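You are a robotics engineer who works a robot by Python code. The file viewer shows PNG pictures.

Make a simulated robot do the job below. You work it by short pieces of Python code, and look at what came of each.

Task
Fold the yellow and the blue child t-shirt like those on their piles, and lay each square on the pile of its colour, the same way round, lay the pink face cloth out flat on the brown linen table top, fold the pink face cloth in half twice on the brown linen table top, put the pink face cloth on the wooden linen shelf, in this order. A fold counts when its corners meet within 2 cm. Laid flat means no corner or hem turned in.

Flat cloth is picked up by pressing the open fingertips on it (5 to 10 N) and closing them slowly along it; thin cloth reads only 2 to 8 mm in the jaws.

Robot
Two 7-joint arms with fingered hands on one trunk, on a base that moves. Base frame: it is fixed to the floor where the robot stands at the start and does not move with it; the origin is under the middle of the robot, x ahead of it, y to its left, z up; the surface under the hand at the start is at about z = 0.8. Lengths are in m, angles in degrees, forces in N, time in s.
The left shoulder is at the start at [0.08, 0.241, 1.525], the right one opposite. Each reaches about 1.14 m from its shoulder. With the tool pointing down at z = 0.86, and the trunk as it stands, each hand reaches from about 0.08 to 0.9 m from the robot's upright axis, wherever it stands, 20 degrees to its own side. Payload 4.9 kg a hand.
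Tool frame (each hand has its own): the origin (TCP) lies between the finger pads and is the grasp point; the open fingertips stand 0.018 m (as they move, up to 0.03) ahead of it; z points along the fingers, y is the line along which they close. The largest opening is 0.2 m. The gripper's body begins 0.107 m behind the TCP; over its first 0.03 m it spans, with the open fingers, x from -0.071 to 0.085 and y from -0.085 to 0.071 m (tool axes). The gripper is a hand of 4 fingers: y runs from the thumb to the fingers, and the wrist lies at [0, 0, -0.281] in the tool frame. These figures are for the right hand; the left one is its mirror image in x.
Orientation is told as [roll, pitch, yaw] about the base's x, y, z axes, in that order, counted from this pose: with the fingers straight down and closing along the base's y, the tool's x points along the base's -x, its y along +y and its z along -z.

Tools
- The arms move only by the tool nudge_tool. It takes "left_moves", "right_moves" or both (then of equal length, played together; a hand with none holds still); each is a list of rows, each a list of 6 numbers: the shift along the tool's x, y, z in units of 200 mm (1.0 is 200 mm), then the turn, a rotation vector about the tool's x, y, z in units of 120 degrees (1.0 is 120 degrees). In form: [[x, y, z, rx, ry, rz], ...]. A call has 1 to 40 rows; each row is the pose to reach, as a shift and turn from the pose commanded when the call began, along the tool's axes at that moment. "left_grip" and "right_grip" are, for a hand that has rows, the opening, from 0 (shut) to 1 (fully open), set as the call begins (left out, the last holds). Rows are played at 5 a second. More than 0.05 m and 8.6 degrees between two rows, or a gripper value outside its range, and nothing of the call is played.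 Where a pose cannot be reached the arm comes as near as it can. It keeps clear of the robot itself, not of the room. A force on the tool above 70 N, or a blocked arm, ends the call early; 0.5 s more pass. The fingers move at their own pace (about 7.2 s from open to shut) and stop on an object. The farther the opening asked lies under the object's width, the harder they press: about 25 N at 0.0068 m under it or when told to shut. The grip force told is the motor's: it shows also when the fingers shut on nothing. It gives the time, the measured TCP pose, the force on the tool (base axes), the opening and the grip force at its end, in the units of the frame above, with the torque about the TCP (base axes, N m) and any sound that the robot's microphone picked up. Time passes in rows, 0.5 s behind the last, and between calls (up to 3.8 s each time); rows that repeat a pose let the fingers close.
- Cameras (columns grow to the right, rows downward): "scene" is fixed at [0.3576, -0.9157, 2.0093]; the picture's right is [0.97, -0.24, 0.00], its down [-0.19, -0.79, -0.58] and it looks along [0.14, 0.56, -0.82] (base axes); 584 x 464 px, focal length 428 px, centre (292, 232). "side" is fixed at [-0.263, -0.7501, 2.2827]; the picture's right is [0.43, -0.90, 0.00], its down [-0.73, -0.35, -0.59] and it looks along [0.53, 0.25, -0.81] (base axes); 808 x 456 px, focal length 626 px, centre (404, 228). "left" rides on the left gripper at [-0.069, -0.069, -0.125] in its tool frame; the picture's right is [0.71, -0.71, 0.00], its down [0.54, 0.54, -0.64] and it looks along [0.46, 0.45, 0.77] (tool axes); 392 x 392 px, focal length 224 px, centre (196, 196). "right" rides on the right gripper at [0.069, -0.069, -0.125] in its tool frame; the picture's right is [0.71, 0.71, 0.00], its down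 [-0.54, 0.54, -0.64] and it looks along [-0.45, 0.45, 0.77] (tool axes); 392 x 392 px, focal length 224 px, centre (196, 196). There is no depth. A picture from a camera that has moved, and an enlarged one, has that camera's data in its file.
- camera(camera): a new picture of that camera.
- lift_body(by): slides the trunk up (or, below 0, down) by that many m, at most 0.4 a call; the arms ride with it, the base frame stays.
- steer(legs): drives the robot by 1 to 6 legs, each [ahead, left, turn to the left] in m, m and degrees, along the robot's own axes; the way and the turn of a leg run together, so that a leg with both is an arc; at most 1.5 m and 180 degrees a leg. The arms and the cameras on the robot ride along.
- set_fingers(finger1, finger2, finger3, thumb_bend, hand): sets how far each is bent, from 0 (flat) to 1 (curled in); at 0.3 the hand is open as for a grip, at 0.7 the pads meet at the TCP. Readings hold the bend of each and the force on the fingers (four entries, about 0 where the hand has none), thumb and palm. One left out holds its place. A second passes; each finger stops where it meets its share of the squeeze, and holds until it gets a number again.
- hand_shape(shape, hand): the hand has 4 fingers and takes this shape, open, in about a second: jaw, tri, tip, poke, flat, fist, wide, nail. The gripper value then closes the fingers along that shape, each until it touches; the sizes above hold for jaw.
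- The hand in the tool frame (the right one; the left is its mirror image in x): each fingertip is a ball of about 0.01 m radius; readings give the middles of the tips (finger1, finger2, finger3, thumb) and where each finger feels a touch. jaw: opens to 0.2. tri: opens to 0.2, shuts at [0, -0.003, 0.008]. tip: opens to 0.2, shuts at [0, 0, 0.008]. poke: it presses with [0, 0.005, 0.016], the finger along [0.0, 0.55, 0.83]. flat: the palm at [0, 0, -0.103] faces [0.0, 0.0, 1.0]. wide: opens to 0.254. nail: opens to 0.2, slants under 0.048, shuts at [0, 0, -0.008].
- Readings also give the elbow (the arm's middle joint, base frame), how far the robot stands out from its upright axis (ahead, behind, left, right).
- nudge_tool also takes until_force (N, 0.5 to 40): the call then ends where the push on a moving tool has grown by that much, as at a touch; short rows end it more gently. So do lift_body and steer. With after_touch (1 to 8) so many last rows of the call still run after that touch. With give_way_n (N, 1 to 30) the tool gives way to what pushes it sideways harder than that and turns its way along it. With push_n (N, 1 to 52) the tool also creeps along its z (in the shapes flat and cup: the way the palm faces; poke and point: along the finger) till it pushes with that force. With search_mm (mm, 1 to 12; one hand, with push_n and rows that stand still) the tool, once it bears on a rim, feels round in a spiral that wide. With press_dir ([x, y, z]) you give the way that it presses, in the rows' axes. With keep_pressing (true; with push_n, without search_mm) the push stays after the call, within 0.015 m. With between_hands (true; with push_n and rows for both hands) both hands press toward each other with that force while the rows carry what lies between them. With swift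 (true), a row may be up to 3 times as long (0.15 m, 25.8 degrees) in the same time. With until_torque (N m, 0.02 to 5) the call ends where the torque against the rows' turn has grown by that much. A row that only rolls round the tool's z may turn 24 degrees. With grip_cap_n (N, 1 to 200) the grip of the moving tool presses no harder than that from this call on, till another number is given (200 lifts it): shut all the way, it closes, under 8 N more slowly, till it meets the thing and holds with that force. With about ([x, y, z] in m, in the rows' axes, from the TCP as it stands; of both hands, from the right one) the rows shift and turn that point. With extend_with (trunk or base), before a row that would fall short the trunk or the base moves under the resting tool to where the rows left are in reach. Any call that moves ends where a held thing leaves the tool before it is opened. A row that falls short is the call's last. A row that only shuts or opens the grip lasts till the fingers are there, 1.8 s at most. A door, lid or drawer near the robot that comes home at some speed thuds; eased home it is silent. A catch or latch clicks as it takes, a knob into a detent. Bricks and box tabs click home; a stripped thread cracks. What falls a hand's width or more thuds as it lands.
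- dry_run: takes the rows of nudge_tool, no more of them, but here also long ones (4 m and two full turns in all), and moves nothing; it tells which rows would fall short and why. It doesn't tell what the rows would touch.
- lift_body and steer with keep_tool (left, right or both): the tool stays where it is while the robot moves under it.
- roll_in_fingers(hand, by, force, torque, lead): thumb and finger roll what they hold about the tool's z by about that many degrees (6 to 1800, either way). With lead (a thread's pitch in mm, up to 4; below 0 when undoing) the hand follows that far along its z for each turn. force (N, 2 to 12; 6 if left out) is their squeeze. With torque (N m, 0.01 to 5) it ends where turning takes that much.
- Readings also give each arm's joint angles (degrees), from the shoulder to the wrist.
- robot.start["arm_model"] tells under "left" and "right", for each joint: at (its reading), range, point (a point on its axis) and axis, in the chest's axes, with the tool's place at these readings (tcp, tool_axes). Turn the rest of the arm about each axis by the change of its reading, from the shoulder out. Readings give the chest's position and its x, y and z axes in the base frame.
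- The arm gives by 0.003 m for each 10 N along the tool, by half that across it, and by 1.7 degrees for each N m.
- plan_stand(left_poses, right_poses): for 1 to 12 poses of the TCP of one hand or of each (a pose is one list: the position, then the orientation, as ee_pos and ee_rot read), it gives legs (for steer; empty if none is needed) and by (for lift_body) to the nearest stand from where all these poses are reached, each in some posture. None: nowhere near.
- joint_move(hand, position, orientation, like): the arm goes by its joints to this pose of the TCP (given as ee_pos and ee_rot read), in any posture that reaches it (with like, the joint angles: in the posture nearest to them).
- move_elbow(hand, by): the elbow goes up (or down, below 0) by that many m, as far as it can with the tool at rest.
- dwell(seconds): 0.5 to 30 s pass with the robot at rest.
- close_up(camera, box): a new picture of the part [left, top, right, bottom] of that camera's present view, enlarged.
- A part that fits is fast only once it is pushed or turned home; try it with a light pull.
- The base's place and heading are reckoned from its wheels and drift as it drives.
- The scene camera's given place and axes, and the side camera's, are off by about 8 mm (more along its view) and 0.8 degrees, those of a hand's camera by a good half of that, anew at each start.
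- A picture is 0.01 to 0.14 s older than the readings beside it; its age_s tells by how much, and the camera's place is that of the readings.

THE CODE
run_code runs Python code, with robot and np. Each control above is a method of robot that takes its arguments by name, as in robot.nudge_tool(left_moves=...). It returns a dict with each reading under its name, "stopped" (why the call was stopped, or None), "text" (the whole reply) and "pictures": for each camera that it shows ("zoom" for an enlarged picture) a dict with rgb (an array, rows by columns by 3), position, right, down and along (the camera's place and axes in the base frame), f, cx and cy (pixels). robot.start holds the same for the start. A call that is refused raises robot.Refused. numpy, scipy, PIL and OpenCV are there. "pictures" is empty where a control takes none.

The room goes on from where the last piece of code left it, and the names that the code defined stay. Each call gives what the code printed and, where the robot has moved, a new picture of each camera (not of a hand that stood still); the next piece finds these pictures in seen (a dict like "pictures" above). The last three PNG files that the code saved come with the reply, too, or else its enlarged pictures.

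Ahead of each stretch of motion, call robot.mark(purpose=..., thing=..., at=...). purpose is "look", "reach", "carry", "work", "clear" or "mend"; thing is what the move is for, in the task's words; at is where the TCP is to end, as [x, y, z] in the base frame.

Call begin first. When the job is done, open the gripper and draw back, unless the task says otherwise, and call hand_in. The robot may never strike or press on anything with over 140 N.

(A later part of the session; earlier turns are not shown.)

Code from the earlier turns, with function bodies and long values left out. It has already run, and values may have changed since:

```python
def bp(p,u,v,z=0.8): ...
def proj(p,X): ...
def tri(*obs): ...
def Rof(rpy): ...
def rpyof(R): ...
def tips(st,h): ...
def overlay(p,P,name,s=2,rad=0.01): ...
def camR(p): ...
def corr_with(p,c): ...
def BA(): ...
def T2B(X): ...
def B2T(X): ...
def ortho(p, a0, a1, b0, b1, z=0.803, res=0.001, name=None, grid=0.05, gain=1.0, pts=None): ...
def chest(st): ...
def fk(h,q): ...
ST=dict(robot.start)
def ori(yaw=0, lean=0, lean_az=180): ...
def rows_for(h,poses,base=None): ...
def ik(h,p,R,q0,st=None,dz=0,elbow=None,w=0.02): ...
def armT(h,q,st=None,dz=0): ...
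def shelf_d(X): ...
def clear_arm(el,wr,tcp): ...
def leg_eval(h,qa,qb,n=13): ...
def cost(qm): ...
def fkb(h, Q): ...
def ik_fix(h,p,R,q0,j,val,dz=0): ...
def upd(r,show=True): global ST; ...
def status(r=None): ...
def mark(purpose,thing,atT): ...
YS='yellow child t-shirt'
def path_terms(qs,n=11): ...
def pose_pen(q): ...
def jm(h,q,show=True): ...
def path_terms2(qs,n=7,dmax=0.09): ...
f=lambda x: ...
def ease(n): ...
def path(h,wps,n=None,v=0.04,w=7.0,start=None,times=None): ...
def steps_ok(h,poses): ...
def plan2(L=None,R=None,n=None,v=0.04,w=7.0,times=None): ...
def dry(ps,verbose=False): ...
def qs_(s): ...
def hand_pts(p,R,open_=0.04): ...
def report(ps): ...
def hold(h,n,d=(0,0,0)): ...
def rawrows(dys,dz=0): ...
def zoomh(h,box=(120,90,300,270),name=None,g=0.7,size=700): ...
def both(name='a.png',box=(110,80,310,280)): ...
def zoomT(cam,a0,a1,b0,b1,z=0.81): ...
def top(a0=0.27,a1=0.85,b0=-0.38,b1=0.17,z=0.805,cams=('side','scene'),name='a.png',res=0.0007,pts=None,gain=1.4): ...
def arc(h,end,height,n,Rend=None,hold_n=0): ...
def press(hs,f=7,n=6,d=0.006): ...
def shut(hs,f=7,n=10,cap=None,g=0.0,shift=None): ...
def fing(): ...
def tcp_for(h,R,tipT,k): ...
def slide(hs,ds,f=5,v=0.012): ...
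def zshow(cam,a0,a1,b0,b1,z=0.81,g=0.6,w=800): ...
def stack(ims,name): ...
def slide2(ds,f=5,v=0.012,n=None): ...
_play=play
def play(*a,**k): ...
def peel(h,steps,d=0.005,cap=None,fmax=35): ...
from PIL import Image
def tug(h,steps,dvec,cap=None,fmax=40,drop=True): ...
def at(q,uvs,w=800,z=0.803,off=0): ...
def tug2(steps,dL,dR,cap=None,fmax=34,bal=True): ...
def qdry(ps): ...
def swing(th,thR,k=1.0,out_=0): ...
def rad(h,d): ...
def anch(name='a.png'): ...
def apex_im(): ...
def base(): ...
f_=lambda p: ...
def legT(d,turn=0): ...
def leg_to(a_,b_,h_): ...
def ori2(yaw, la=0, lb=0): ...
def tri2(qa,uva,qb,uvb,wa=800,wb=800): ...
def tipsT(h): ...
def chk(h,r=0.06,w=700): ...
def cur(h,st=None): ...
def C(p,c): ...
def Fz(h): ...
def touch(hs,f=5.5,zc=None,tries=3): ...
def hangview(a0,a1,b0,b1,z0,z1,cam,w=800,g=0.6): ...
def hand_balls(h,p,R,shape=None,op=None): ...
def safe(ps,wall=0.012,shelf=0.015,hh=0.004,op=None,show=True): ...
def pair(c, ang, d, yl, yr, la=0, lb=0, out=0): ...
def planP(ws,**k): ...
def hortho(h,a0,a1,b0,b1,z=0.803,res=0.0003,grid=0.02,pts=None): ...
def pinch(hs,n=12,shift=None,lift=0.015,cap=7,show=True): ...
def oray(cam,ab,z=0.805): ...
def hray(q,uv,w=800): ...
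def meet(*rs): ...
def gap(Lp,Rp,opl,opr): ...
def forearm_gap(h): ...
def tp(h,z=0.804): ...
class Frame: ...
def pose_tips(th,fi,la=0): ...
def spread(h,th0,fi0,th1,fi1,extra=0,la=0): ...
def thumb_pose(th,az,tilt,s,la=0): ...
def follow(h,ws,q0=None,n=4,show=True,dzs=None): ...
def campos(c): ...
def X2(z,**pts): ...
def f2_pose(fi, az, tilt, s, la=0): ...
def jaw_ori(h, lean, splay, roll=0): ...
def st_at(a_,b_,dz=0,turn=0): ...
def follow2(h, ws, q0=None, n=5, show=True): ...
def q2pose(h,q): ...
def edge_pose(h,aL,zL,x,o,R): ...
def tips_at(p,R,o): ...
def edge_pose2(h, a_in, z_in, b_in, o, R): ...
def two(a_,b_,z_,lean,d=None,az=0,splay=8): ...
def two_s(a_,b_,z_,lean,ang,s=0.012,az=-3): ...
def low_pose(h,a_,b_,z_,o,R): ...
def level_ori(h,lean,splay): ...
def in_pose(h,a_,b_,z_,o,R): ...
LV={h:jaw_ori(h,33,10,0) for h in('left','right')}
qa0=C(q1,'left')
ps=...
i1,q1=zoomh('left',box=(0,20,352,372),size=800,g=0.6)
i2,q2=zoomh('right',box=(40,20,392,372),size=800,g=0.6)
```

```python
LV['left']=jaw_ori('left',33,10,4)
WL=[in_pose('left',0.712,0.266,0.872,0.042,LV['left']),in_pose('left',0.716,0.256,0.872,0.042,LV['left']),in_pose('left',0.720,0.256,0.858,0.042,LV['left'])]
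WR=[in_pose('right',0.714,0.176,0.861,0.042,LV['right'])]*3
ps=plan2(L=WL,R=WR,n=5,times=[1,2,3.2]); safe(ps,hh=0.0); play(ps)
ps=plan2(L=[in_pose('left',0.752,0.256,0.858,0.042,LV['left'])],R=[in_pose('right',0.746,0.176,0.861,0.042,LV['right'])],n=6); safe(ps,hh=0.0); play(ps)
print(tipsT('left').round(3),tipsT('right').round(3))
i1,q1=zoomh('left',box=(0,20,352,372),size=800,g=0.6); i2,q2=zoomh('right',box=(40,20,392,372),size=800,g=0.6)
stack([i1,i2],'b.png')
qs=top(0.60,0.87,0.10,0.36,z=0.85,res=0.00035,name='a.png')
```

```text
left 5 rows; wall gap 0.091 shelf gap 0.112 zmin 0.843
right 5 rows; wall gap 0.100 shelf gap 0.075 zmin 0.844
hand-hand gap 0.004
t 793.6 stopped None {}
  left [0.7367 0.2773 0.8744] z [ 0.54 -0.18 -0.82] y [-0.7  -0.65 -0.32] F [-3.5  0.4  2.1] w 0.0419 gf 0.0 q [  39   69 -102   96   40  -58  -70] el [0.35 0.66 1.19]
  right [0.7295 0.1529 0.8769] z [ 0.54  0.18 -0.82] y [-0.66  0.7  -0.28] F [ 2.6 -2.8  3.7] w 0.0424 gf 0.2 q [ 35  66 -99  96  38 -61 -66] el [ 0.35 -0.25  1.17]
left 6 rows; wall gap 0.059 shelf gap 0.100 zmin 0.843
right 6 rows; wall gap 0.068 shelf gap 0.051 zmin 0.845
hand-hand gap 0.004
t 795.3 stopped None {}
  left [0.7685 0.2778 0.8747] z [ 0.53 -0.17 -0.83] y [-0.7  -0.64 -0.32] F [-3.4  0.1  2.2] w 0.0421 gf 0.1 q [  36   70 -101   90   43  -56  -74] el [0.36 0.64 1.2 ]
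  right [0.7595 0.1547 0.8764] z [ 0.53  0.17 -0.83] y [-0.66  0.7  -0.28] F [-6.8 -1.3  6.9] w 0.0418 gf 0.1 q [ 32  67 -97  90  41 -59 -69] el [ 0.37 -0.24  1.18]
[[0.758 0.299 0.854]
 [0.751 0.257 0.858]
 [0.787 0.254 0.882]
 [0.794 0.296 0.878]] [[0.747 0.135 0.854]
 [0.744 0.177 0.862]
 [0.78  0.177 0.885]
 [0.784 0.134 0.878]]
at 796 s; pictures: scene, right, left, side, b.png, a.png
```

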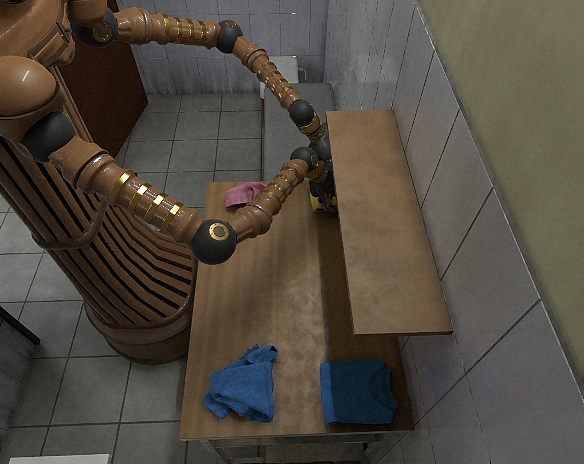

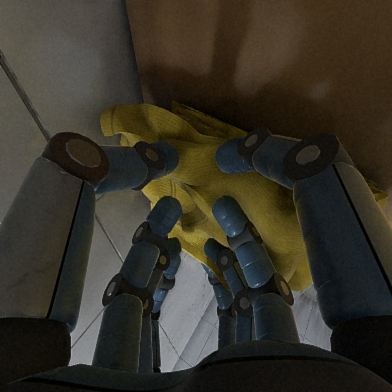

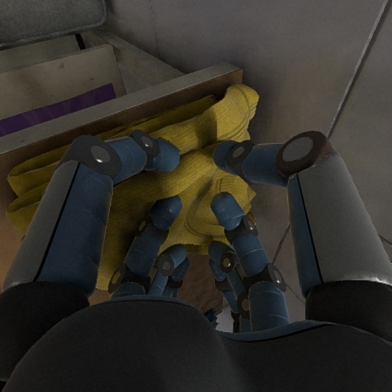

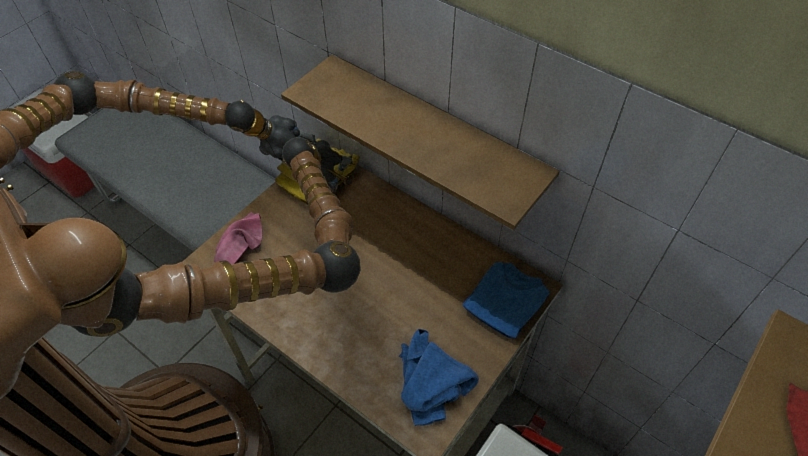

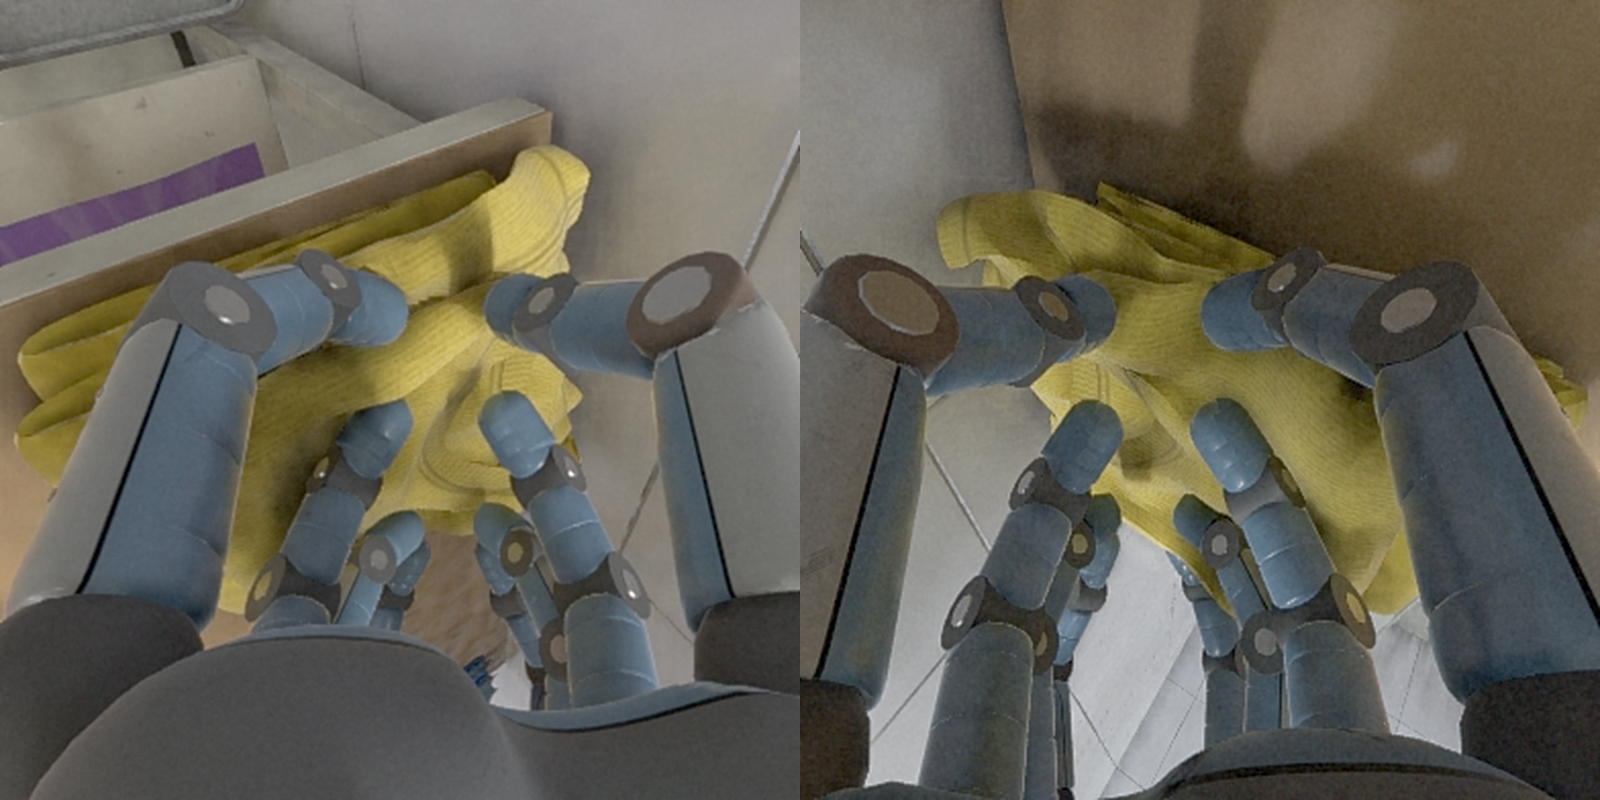

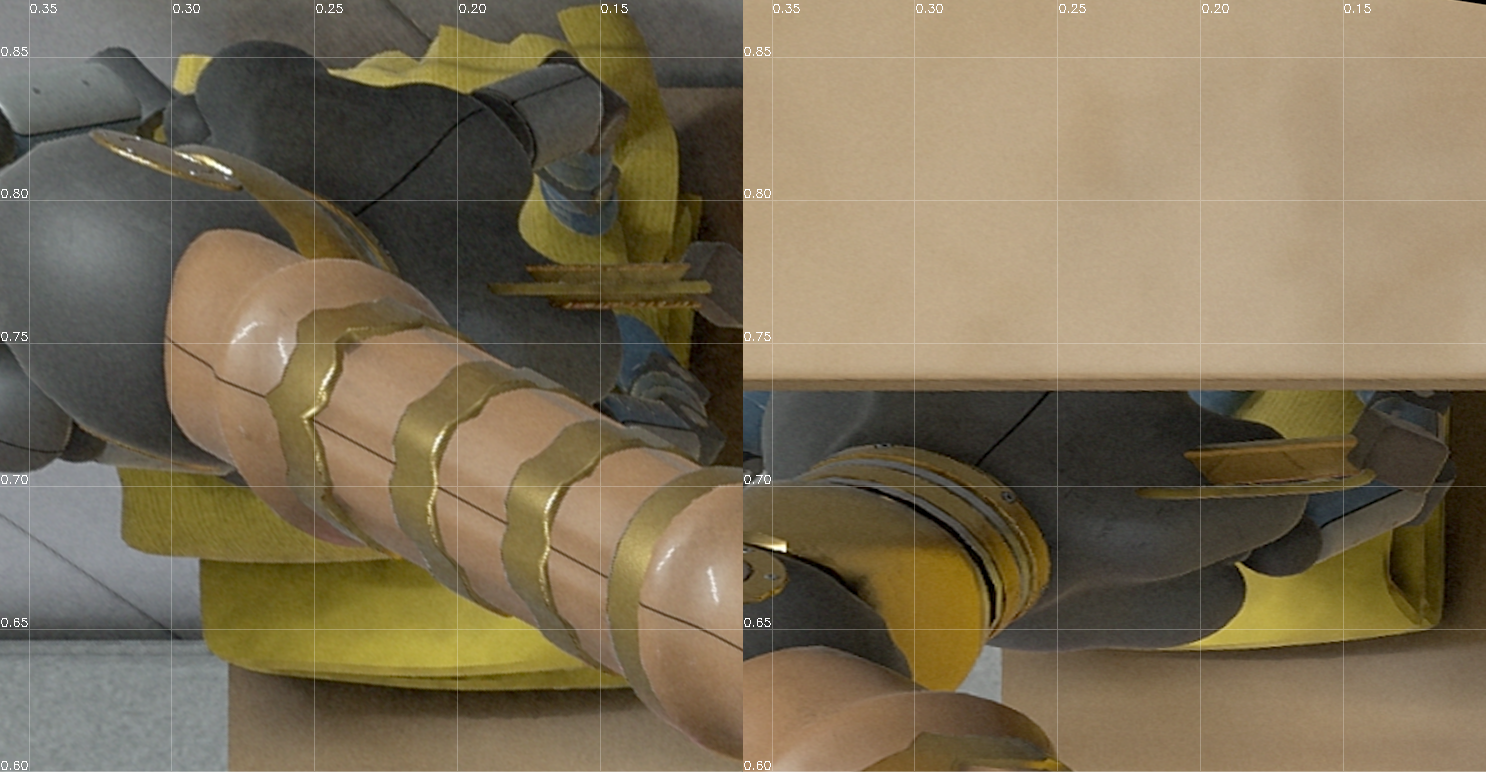

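```python
status()
```

```text
  left [0.7685 0.2778 0.8747] z [ 0.53 -0.17 -0.83] y [-0.7  -0.64 -0.32] F [-3.4  0.1  2.2] w 0.0421 gf 0.1 q [  36   70 -101   90   43  -56  -74] el [0.36 0.64 1.2 ]
  right [0.7595 0.1547 0.8764] z [ 0.53  0.17 -0.83] y [-0.66  0.7  -0.28] F [-6.8 -1.3  6.9] w 0.0418 gf 0.1 q [ 32  67 -97  90  41 -59 -69] el [ 0.37 -0.24  1.18]
at 796 s; pictures: none, as the robot has not moved
```

```python
top(0.55,0.88,0.05,0.38,z=0.85,name='a.png',res=0.0005)
zoomh('left',(0,0,392,392),'b.png'); zoomh('right',(0,0,392,392),'c.png')
```

```text
at 796 s; pictures: a.png, b.png, c.png
```

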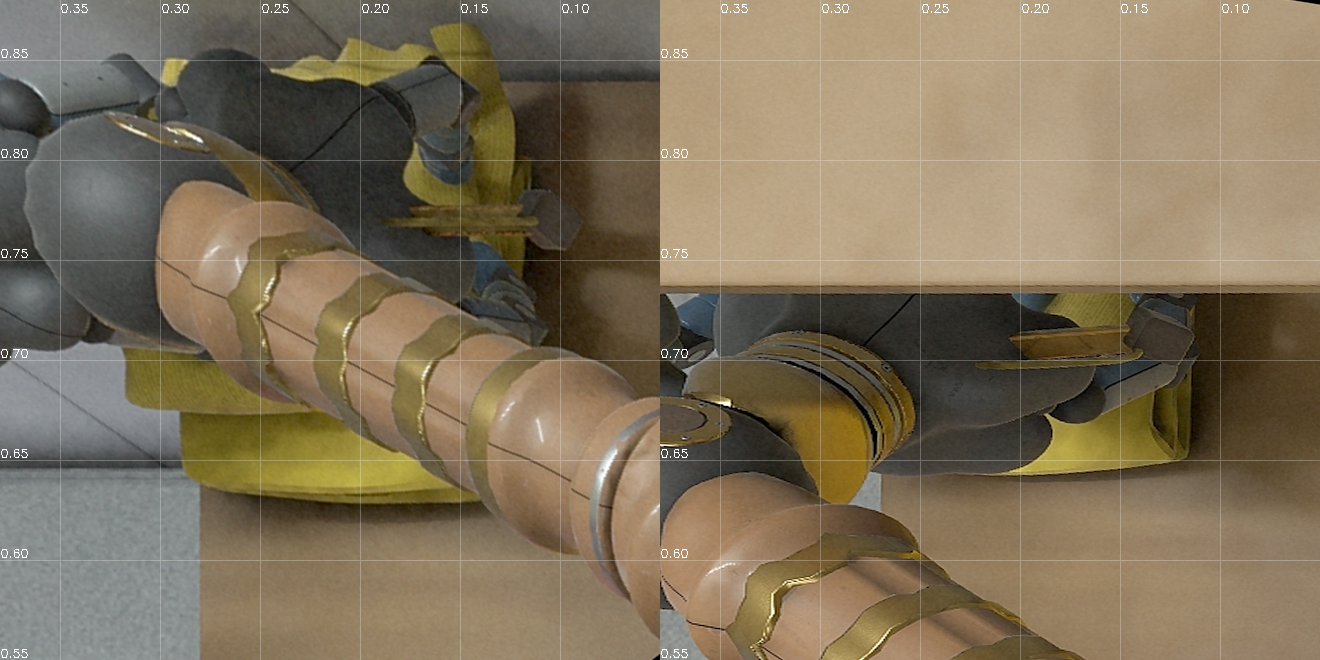

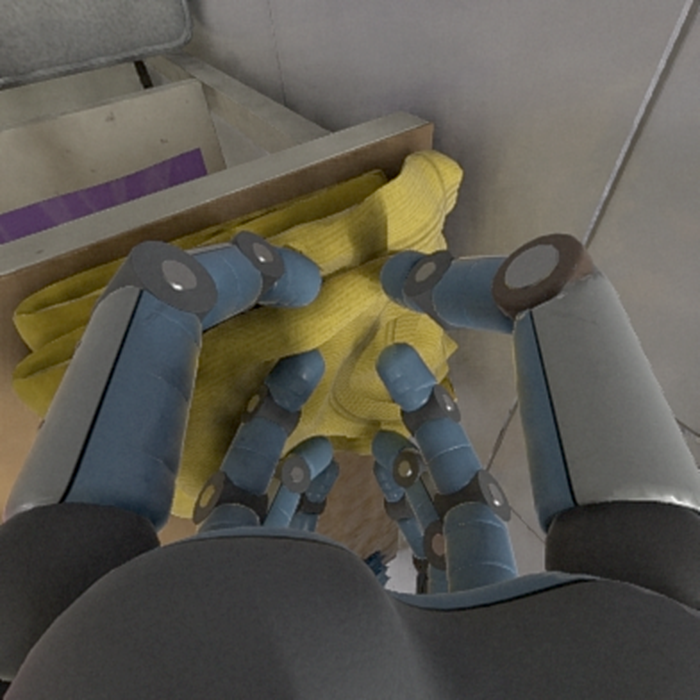

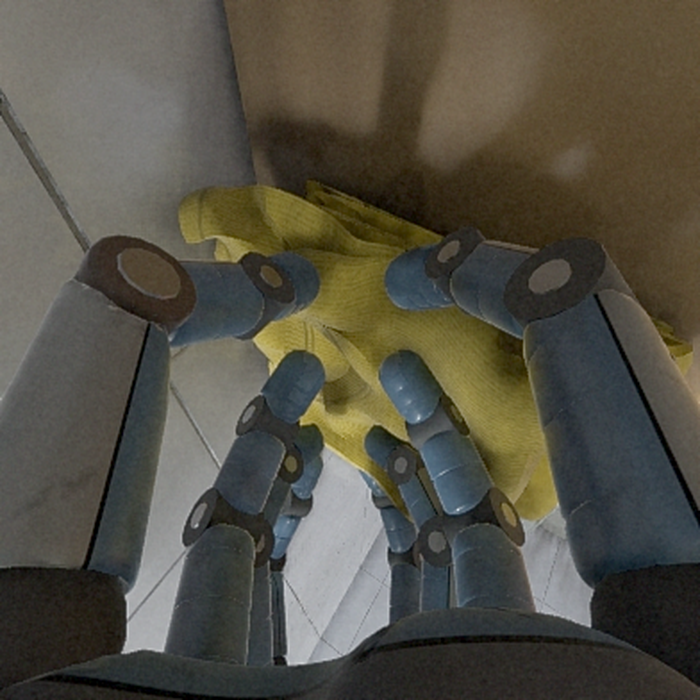

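```python
pl,Rl=cur('left'); pr,Rr=cur('right')
mark('mend',YS,(pr+[-0.045,0,0]))
ps=plan2(L=[(pl+[-0.004,0,-0.0035],LV['left']),(pl+[-0.022,0,-0.0035],LV['left'])],R=[(pr+[-0.004,0,-0.001],LV['right']),(pr+[-0.022,0,-0.001],LV['right'])],n=8)
r=_play(ps,check=False); fing()
print(tipsT('left').round(3)); print(tipsT('right').round(3))
top(0.55,0.88,0.05,0.38,z=0.85,name='a.png',res=0.0005,cams=('side',))
zoomh('left',(0,0,392,392),'b.png'); zoomh('right',(0,0,392,392),'c.png')
```

```text
t 798.4 stopped None {}
  left [0.7498 0.2786 0.8732] z [ 0.54 -0.17 -0.82] y [-0.69 -0.65 -0.32] F [ 2.6 -0.5  5.5] w 0.0421 gf 0.2 q [  38   69 -101   94   41  -57  -72] el [0.35 0.65 1.19]
  right [0.7406 0.1531 0.8747] z [ 0.54  0.18 -0.82] y [-0.66  0.69 -0.29] F [ 1.1 -0.9  6.2] w 0.0427 gf 0.0 q [ 34  66 -99  93  38 -60 -67] el [ 0.36 -0.25  1.18]
  left ff [0.1, 0.0, 0.1, 0.0, 0.0, 0.0] tips [[-29, 0, 8], [0, 31, 8], [30, 0, 8], [0, -31, 8]]
  right ff [0.1, 0.0, 0.0, 0.0, 0.1, 0.1] tips [[30, 0, 9], [0, 31, 8], [-30, 0, 8], [0, -31, 8]]
[[0.74  0.299 0.853]
 [0.733 0.257 0.857]
 [0.768 0.254 0.881]
 [0.776 0.297 0.877]]
[[0.73  0.134 0.853]
 [0.724 0.176 0.859]
 [0.761 0.175 0.883]
 [0.766 0.133 0.877]]
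at 799 s; pictures: scene, right, left, side, a.png, b.png, c.png
```

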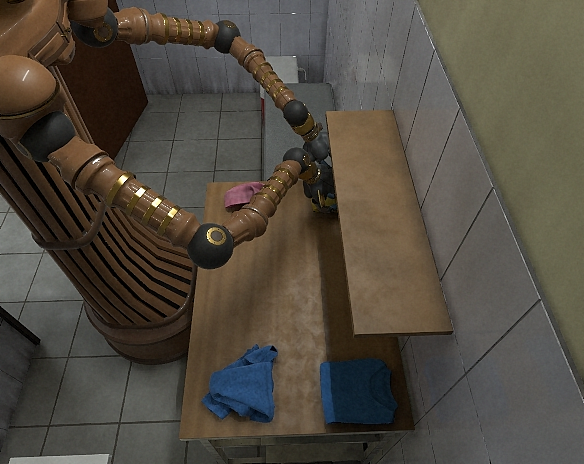

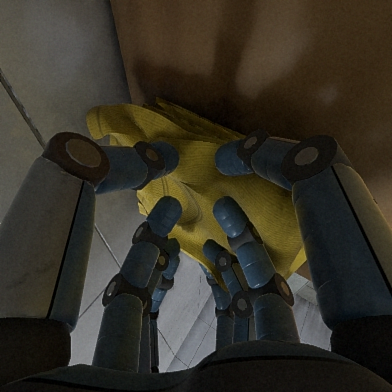

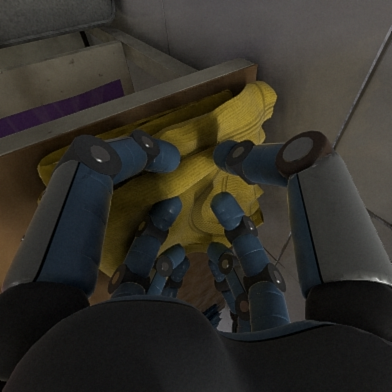

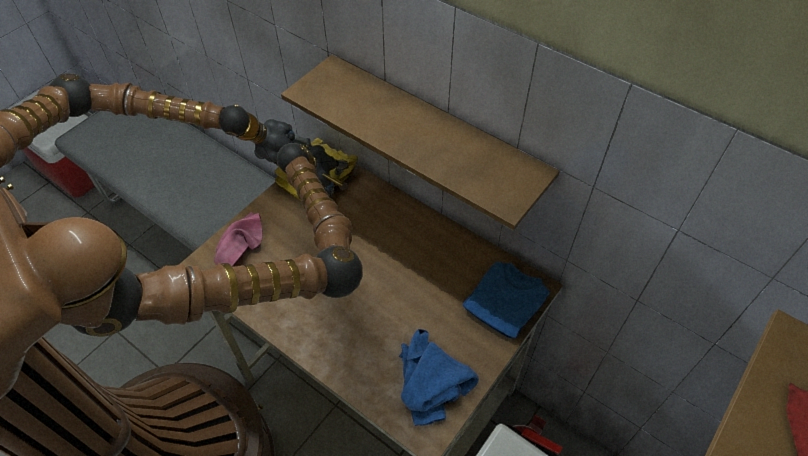

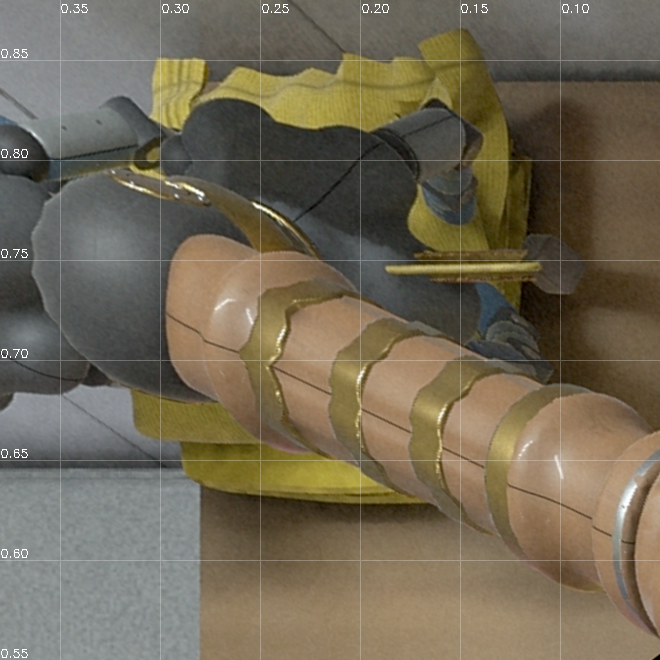

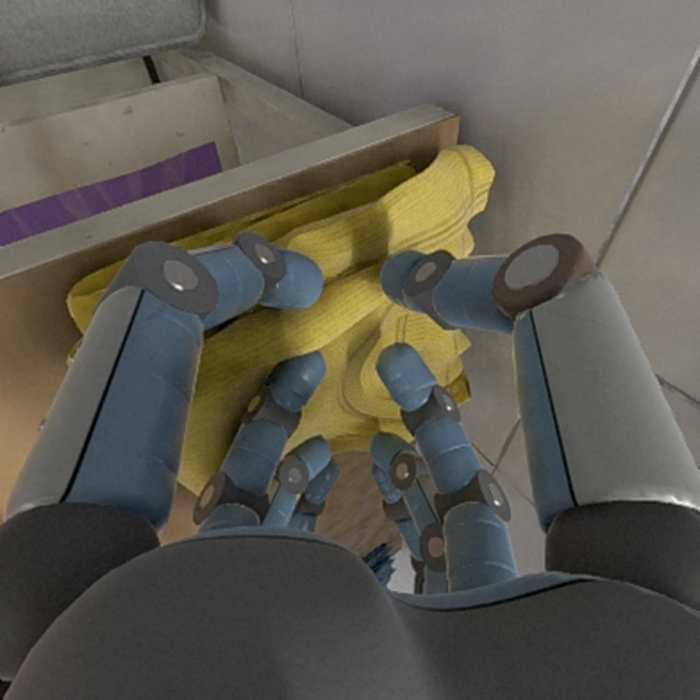

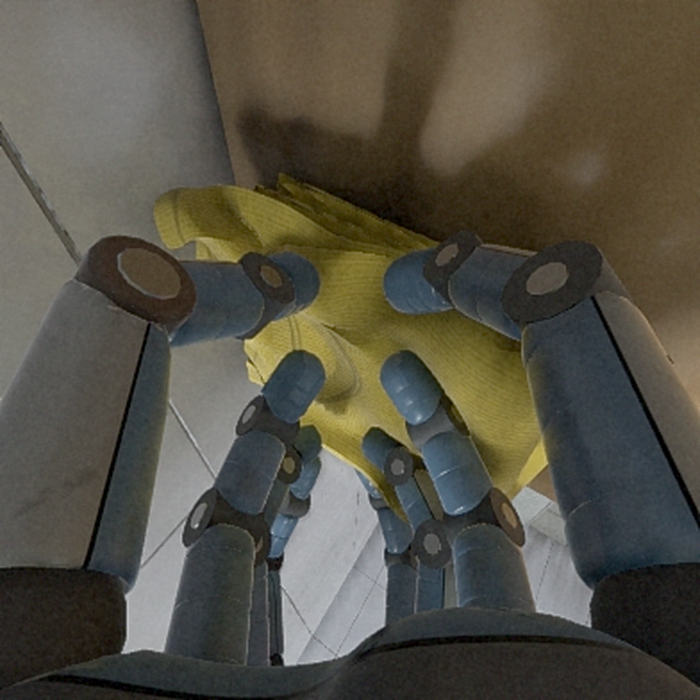

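```python
imL0,_=zoomh('left',(110,50,330,270)); imR0,_=zoomh('right',(60,60,280,280))
top(0.60,0.89,0.08,0.37,z=0.85,name='s0.png',res=0.00042,cams=('side',))
pl,Rl=cur('left'); pr,Rr=cur('right')
ps=plan2(L=[(pl+[-0.017,0,-0.0018],LV['left'])],R=[(pr+[-0.017,0,-0.0018],LV['right'])],n=6)
r=_play(ps,check=False); fing()
imL1,_=zoomh('left',(110,50,330,270)); imR1,_=zoomh('right',(60,60,280,280))
top(0.60,0.89,0.08,0.37,z=0.85,name='s1.png',res=0.00042,cams=('side',))
Image.fromarray(np.hstack([np.array(Image.open('s0.png')),np.array(Image.open('s1.png'))])).save('a.png')
Image.fromarray(np.hstack([imL0,imL1])).save('b.png'); Image.fromarray(np.hstack([imR0,imR1])).save('c.png')
```

```text
t 801.5 stopped None {}
  left [0.7331 0.2783 0.8732] z [ 0.54 -0.17 -0.82] y [-0.69 -0.65 -0.32] F [ 4.   1.4 10.9] w 0.0418 gf 0.0 q [  40   68 -102   97   39  -58  -70] el [0.35 0.66 1.19]
  right [0.7234 0.1536 0.8743] z [ 0.54  0.17 -0.82] y [-0.66  0.7  -0.28] F [ 2.6 -1.7  6.5] w 0.0421 gf 0.1 q [  35   66 -100   96   37  -62  -65] el [ 0.35 -0.25  1.17]
  left ff [0.1, 0.1, 0.0, 0.1, 0.0, 0.0] tips [[-29, 0, 8], [0, 30, 8], [30, 0, 8], [0, -31, 8]]
  right ff [0.0, 0.1, 0.0, 0.0, 0.1, 0.0] tips [[30, 0, 9], [0, 30, 7], [-30, 0, 8], [0, -31, 8]]
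at 801 s; pictures: scene, right, left, side, a.png, b.png, c.png
```

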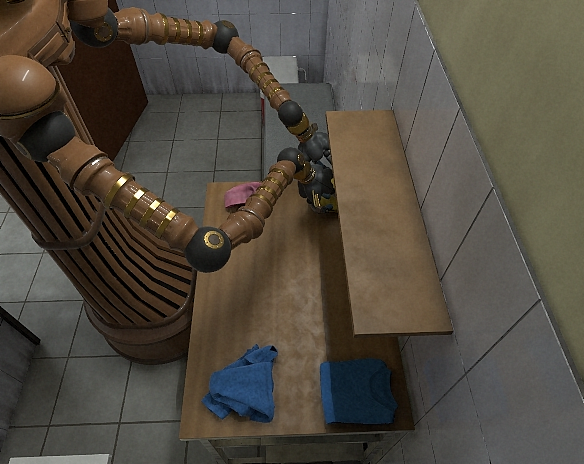

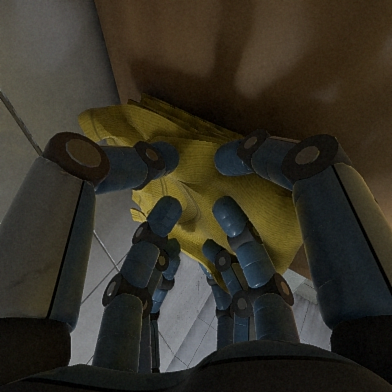

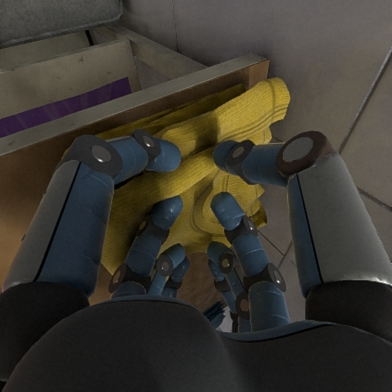

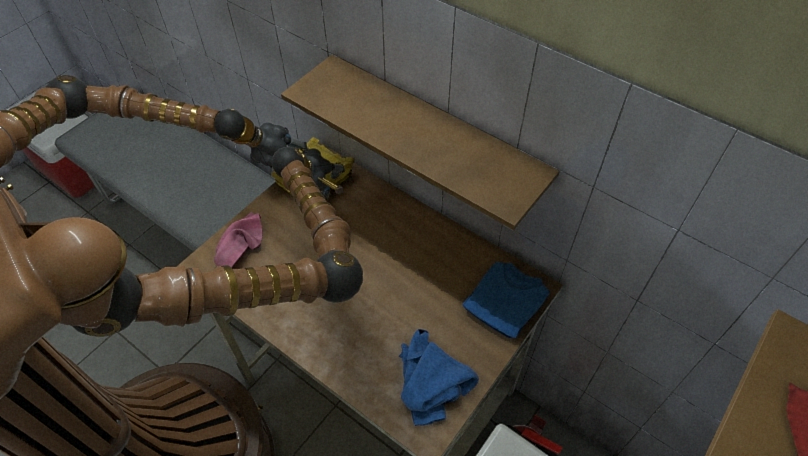

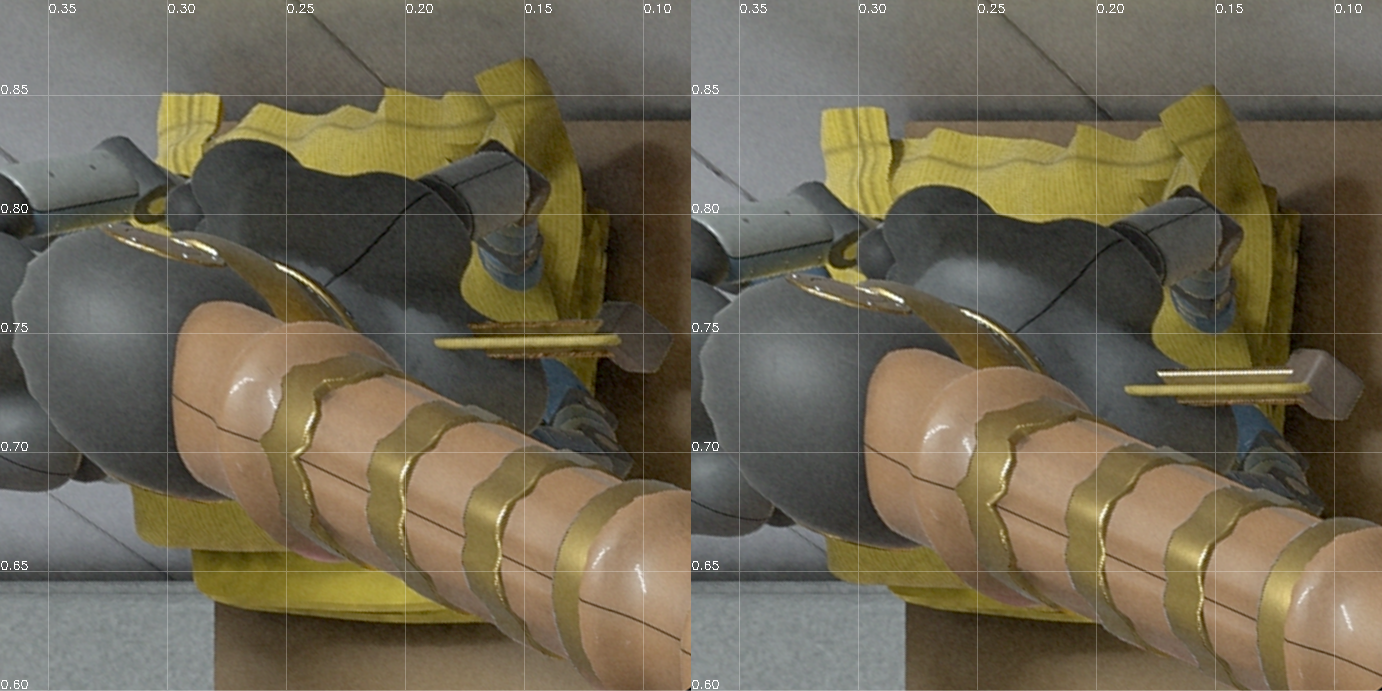

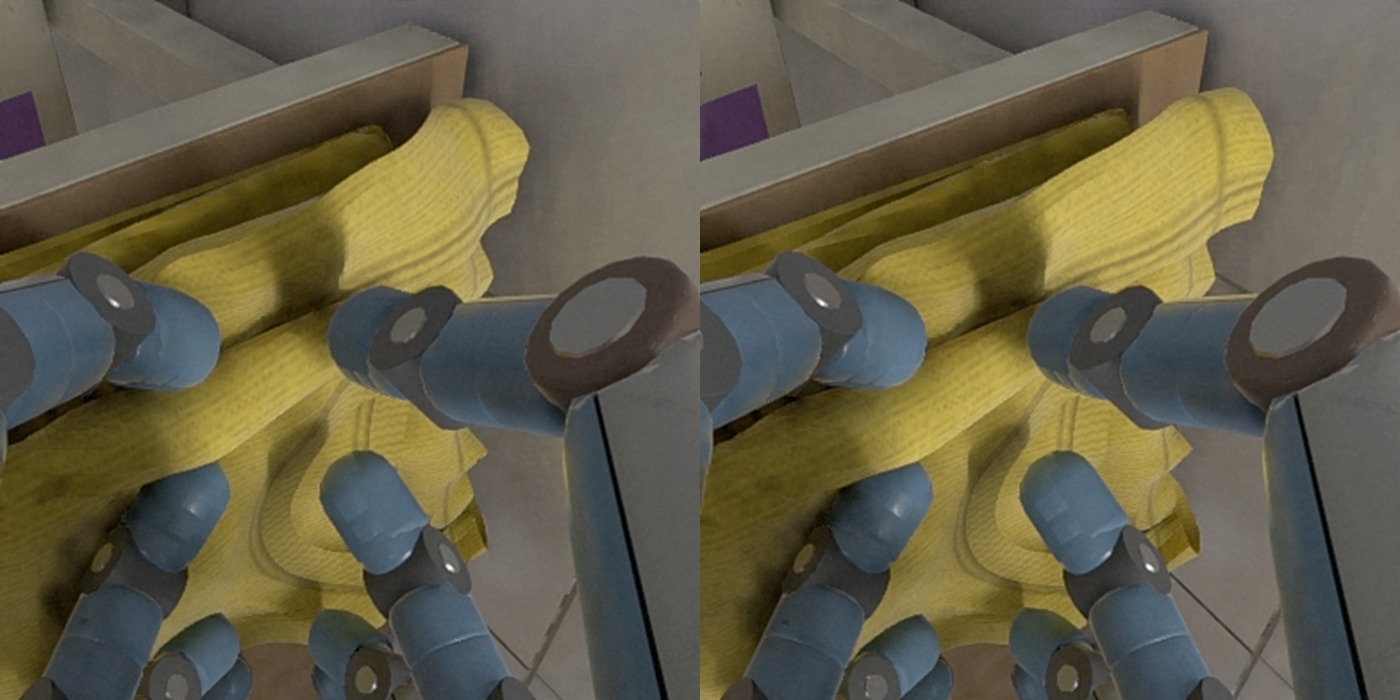

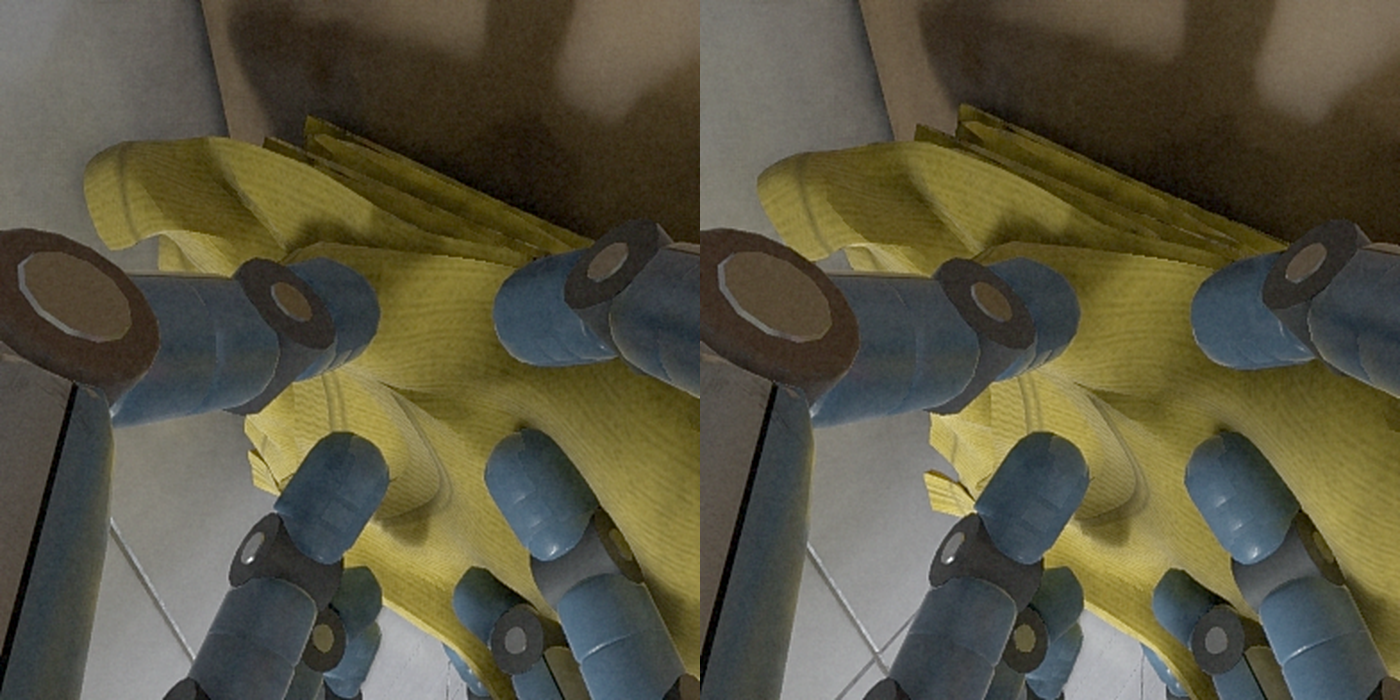

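```python
pl,Rl=cur('left'); pr,Rr=cur('right')
ps=plan2(L=[(pl+[-0.027,0,-0.0018],LV['left'])],R=[(pr+[-0.029,0,-0.0022],LV['right'])],n=8)
r=_play(ps,check=False); fing()
top(0.58,0.89,0.08,0.37,z=0.85,name='a.png',res=0.00042,cams=('side',))
```

```text
t 803.5 stopped None {'left_touch': [[-0.0347, 0.0066, 0.0182], None, None, None]}
  left [0.7045 0.2784 0.8728] z [ 0.53 -0.17 -0.83] y [-0.7  -0.64 -0.32] F [ 0.4  1.9 13.2] w 0.0424 gf 0.1 q [  41   68 -104  101   37  -60  -68] el [0.34 0.67 1.18]
  right [0.6929 0.1527 0.8728] z [ 0.54  0.17 -0.83] y [-0.66  0.7  -0.28] F [-0.2 -3.   8.9] w 0.0436 gf 0.1 q [  37   65 -101  101   35  -64  -63] el [ 0.34 -0.27  1.16]
  left ff [0.9, 0.1, 0.0, 0.0, 0.0, 0.0] tips [[-33, 1, 8], [0, 31, 8], [30, 0, 8], [0, -31, 8]]
  right ff [0.0, 0.0, 0.0, 0.0, 0.0, 0.0] tips [[37, 0, 9], [1, 31, 7], [-30, 0, 8], [0, -31, 8]]
at 804 s; pictures: scene, right, left, side, a.png
```

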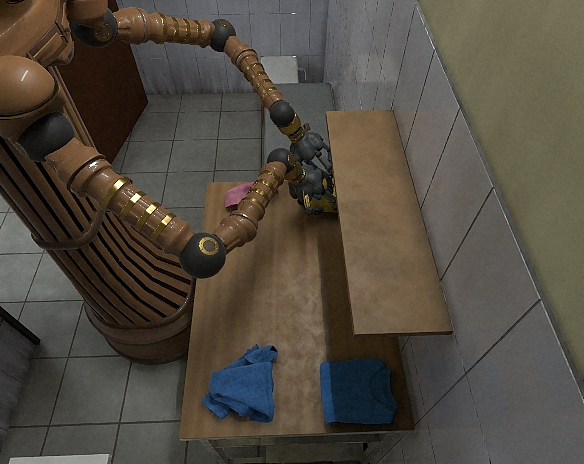

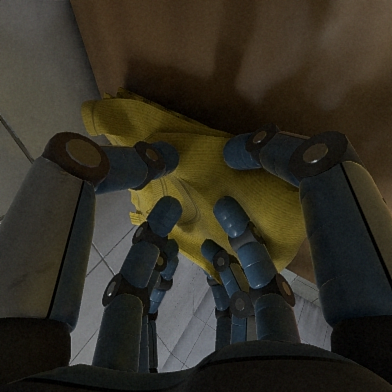

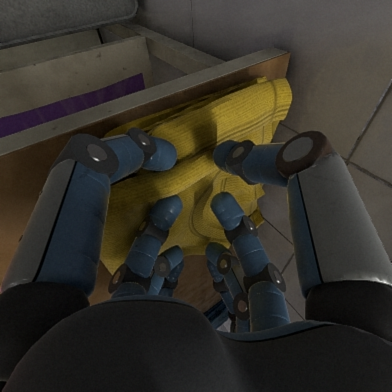

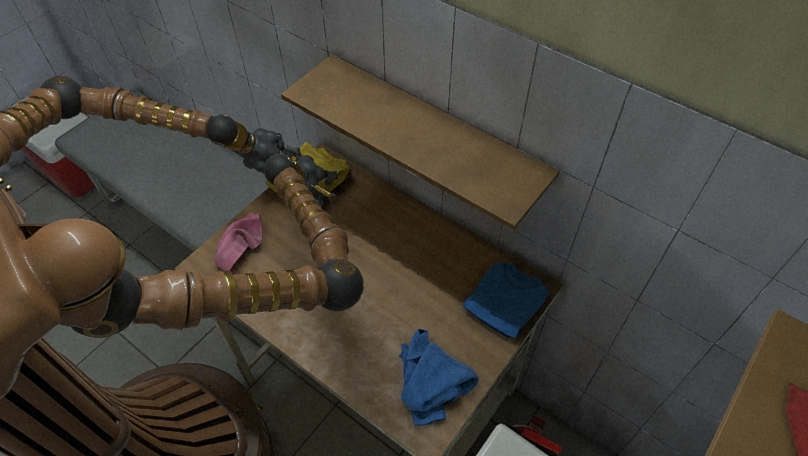

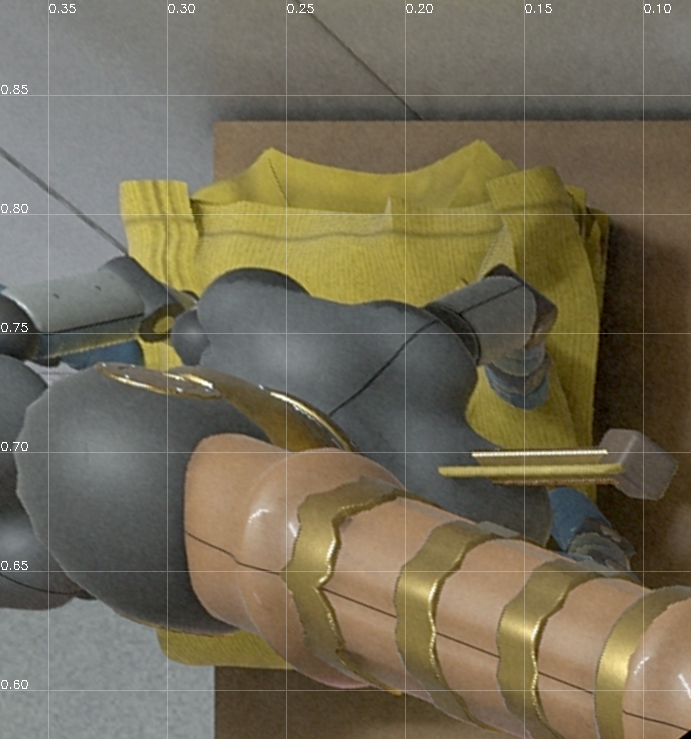

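```python
pl,Rl=cur('left'); pr,Rr=cur('right')
mark('mend',YS,(pr+[0.02,0,0.035]))
ps=plan2(L=[(pl+[0.0,0,0.02],LV['left']),(pl+[0.012,0.004,0.036],LV['left'])],R=[(pr+[0,0,0.02],LV['right']),(pr+[0.022,-0.004,0.036],LV['right'])],n=7)
safe(ps)
r=_play(ps,check=False); fing()
top(0.58,0.89,0.08,0.37,z=0.85,name='a.png',res=0.00042,cams=('side',))
imL1,qL=zoomh('left',(40,50,340,350),size=800); imR1,qR=zoomh('right',(50,60,350,360),size=800)
Image.fromarray(imL1).save('b.png'); Image.fromarray(imR1).save('c.png')
```

```text
left 7 rows; wall gap 0.111 shelf gap 0.114 zmin 0.846
right 7 rows; wall gap 0.115 shelf gap 0.073 zmin 0.846
hand-hand gap 0.005
t 805.5 stopped None {}
  left [0.7157 0.2822 0.9023] z [ 0.53 -0.18 -0.83] y [-0.7  -0.65 -0.31] F [-2.1  1.  -0.8] w 0.042 gf 0.0 q [  42   71 -102  102   41  -61  -69] el [0.35 0.67 1.2 ]
  right [0.7149 0.1503 0.9049] z [ 0.53  0.17 -0.83] y [-0.66  0.7  -0.28] F [-3.6 -0.  -1.4] w 0.0422 gf 0.1 q [ 36  68 -98 100  39 -65 -65] el [ 0.35 -0.26  1.18]
  left ff [0.0, 0.0, 0.1, 0.0, 0.0, 0.1] tips [[-31, 0, 8], [0, 31, 8], [30, 0, 8], [0, -31, 8]]
  right ff [0.0, 0.0, 0.0, 0.0, 0.0, 0.0] tips [[30, -1, 8], [0, 32, 8], [-30, 0, 8], [0, -31, 8]]
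at 806 s; pictures: scene, right, left, side, a.png, b.png, c.png
```

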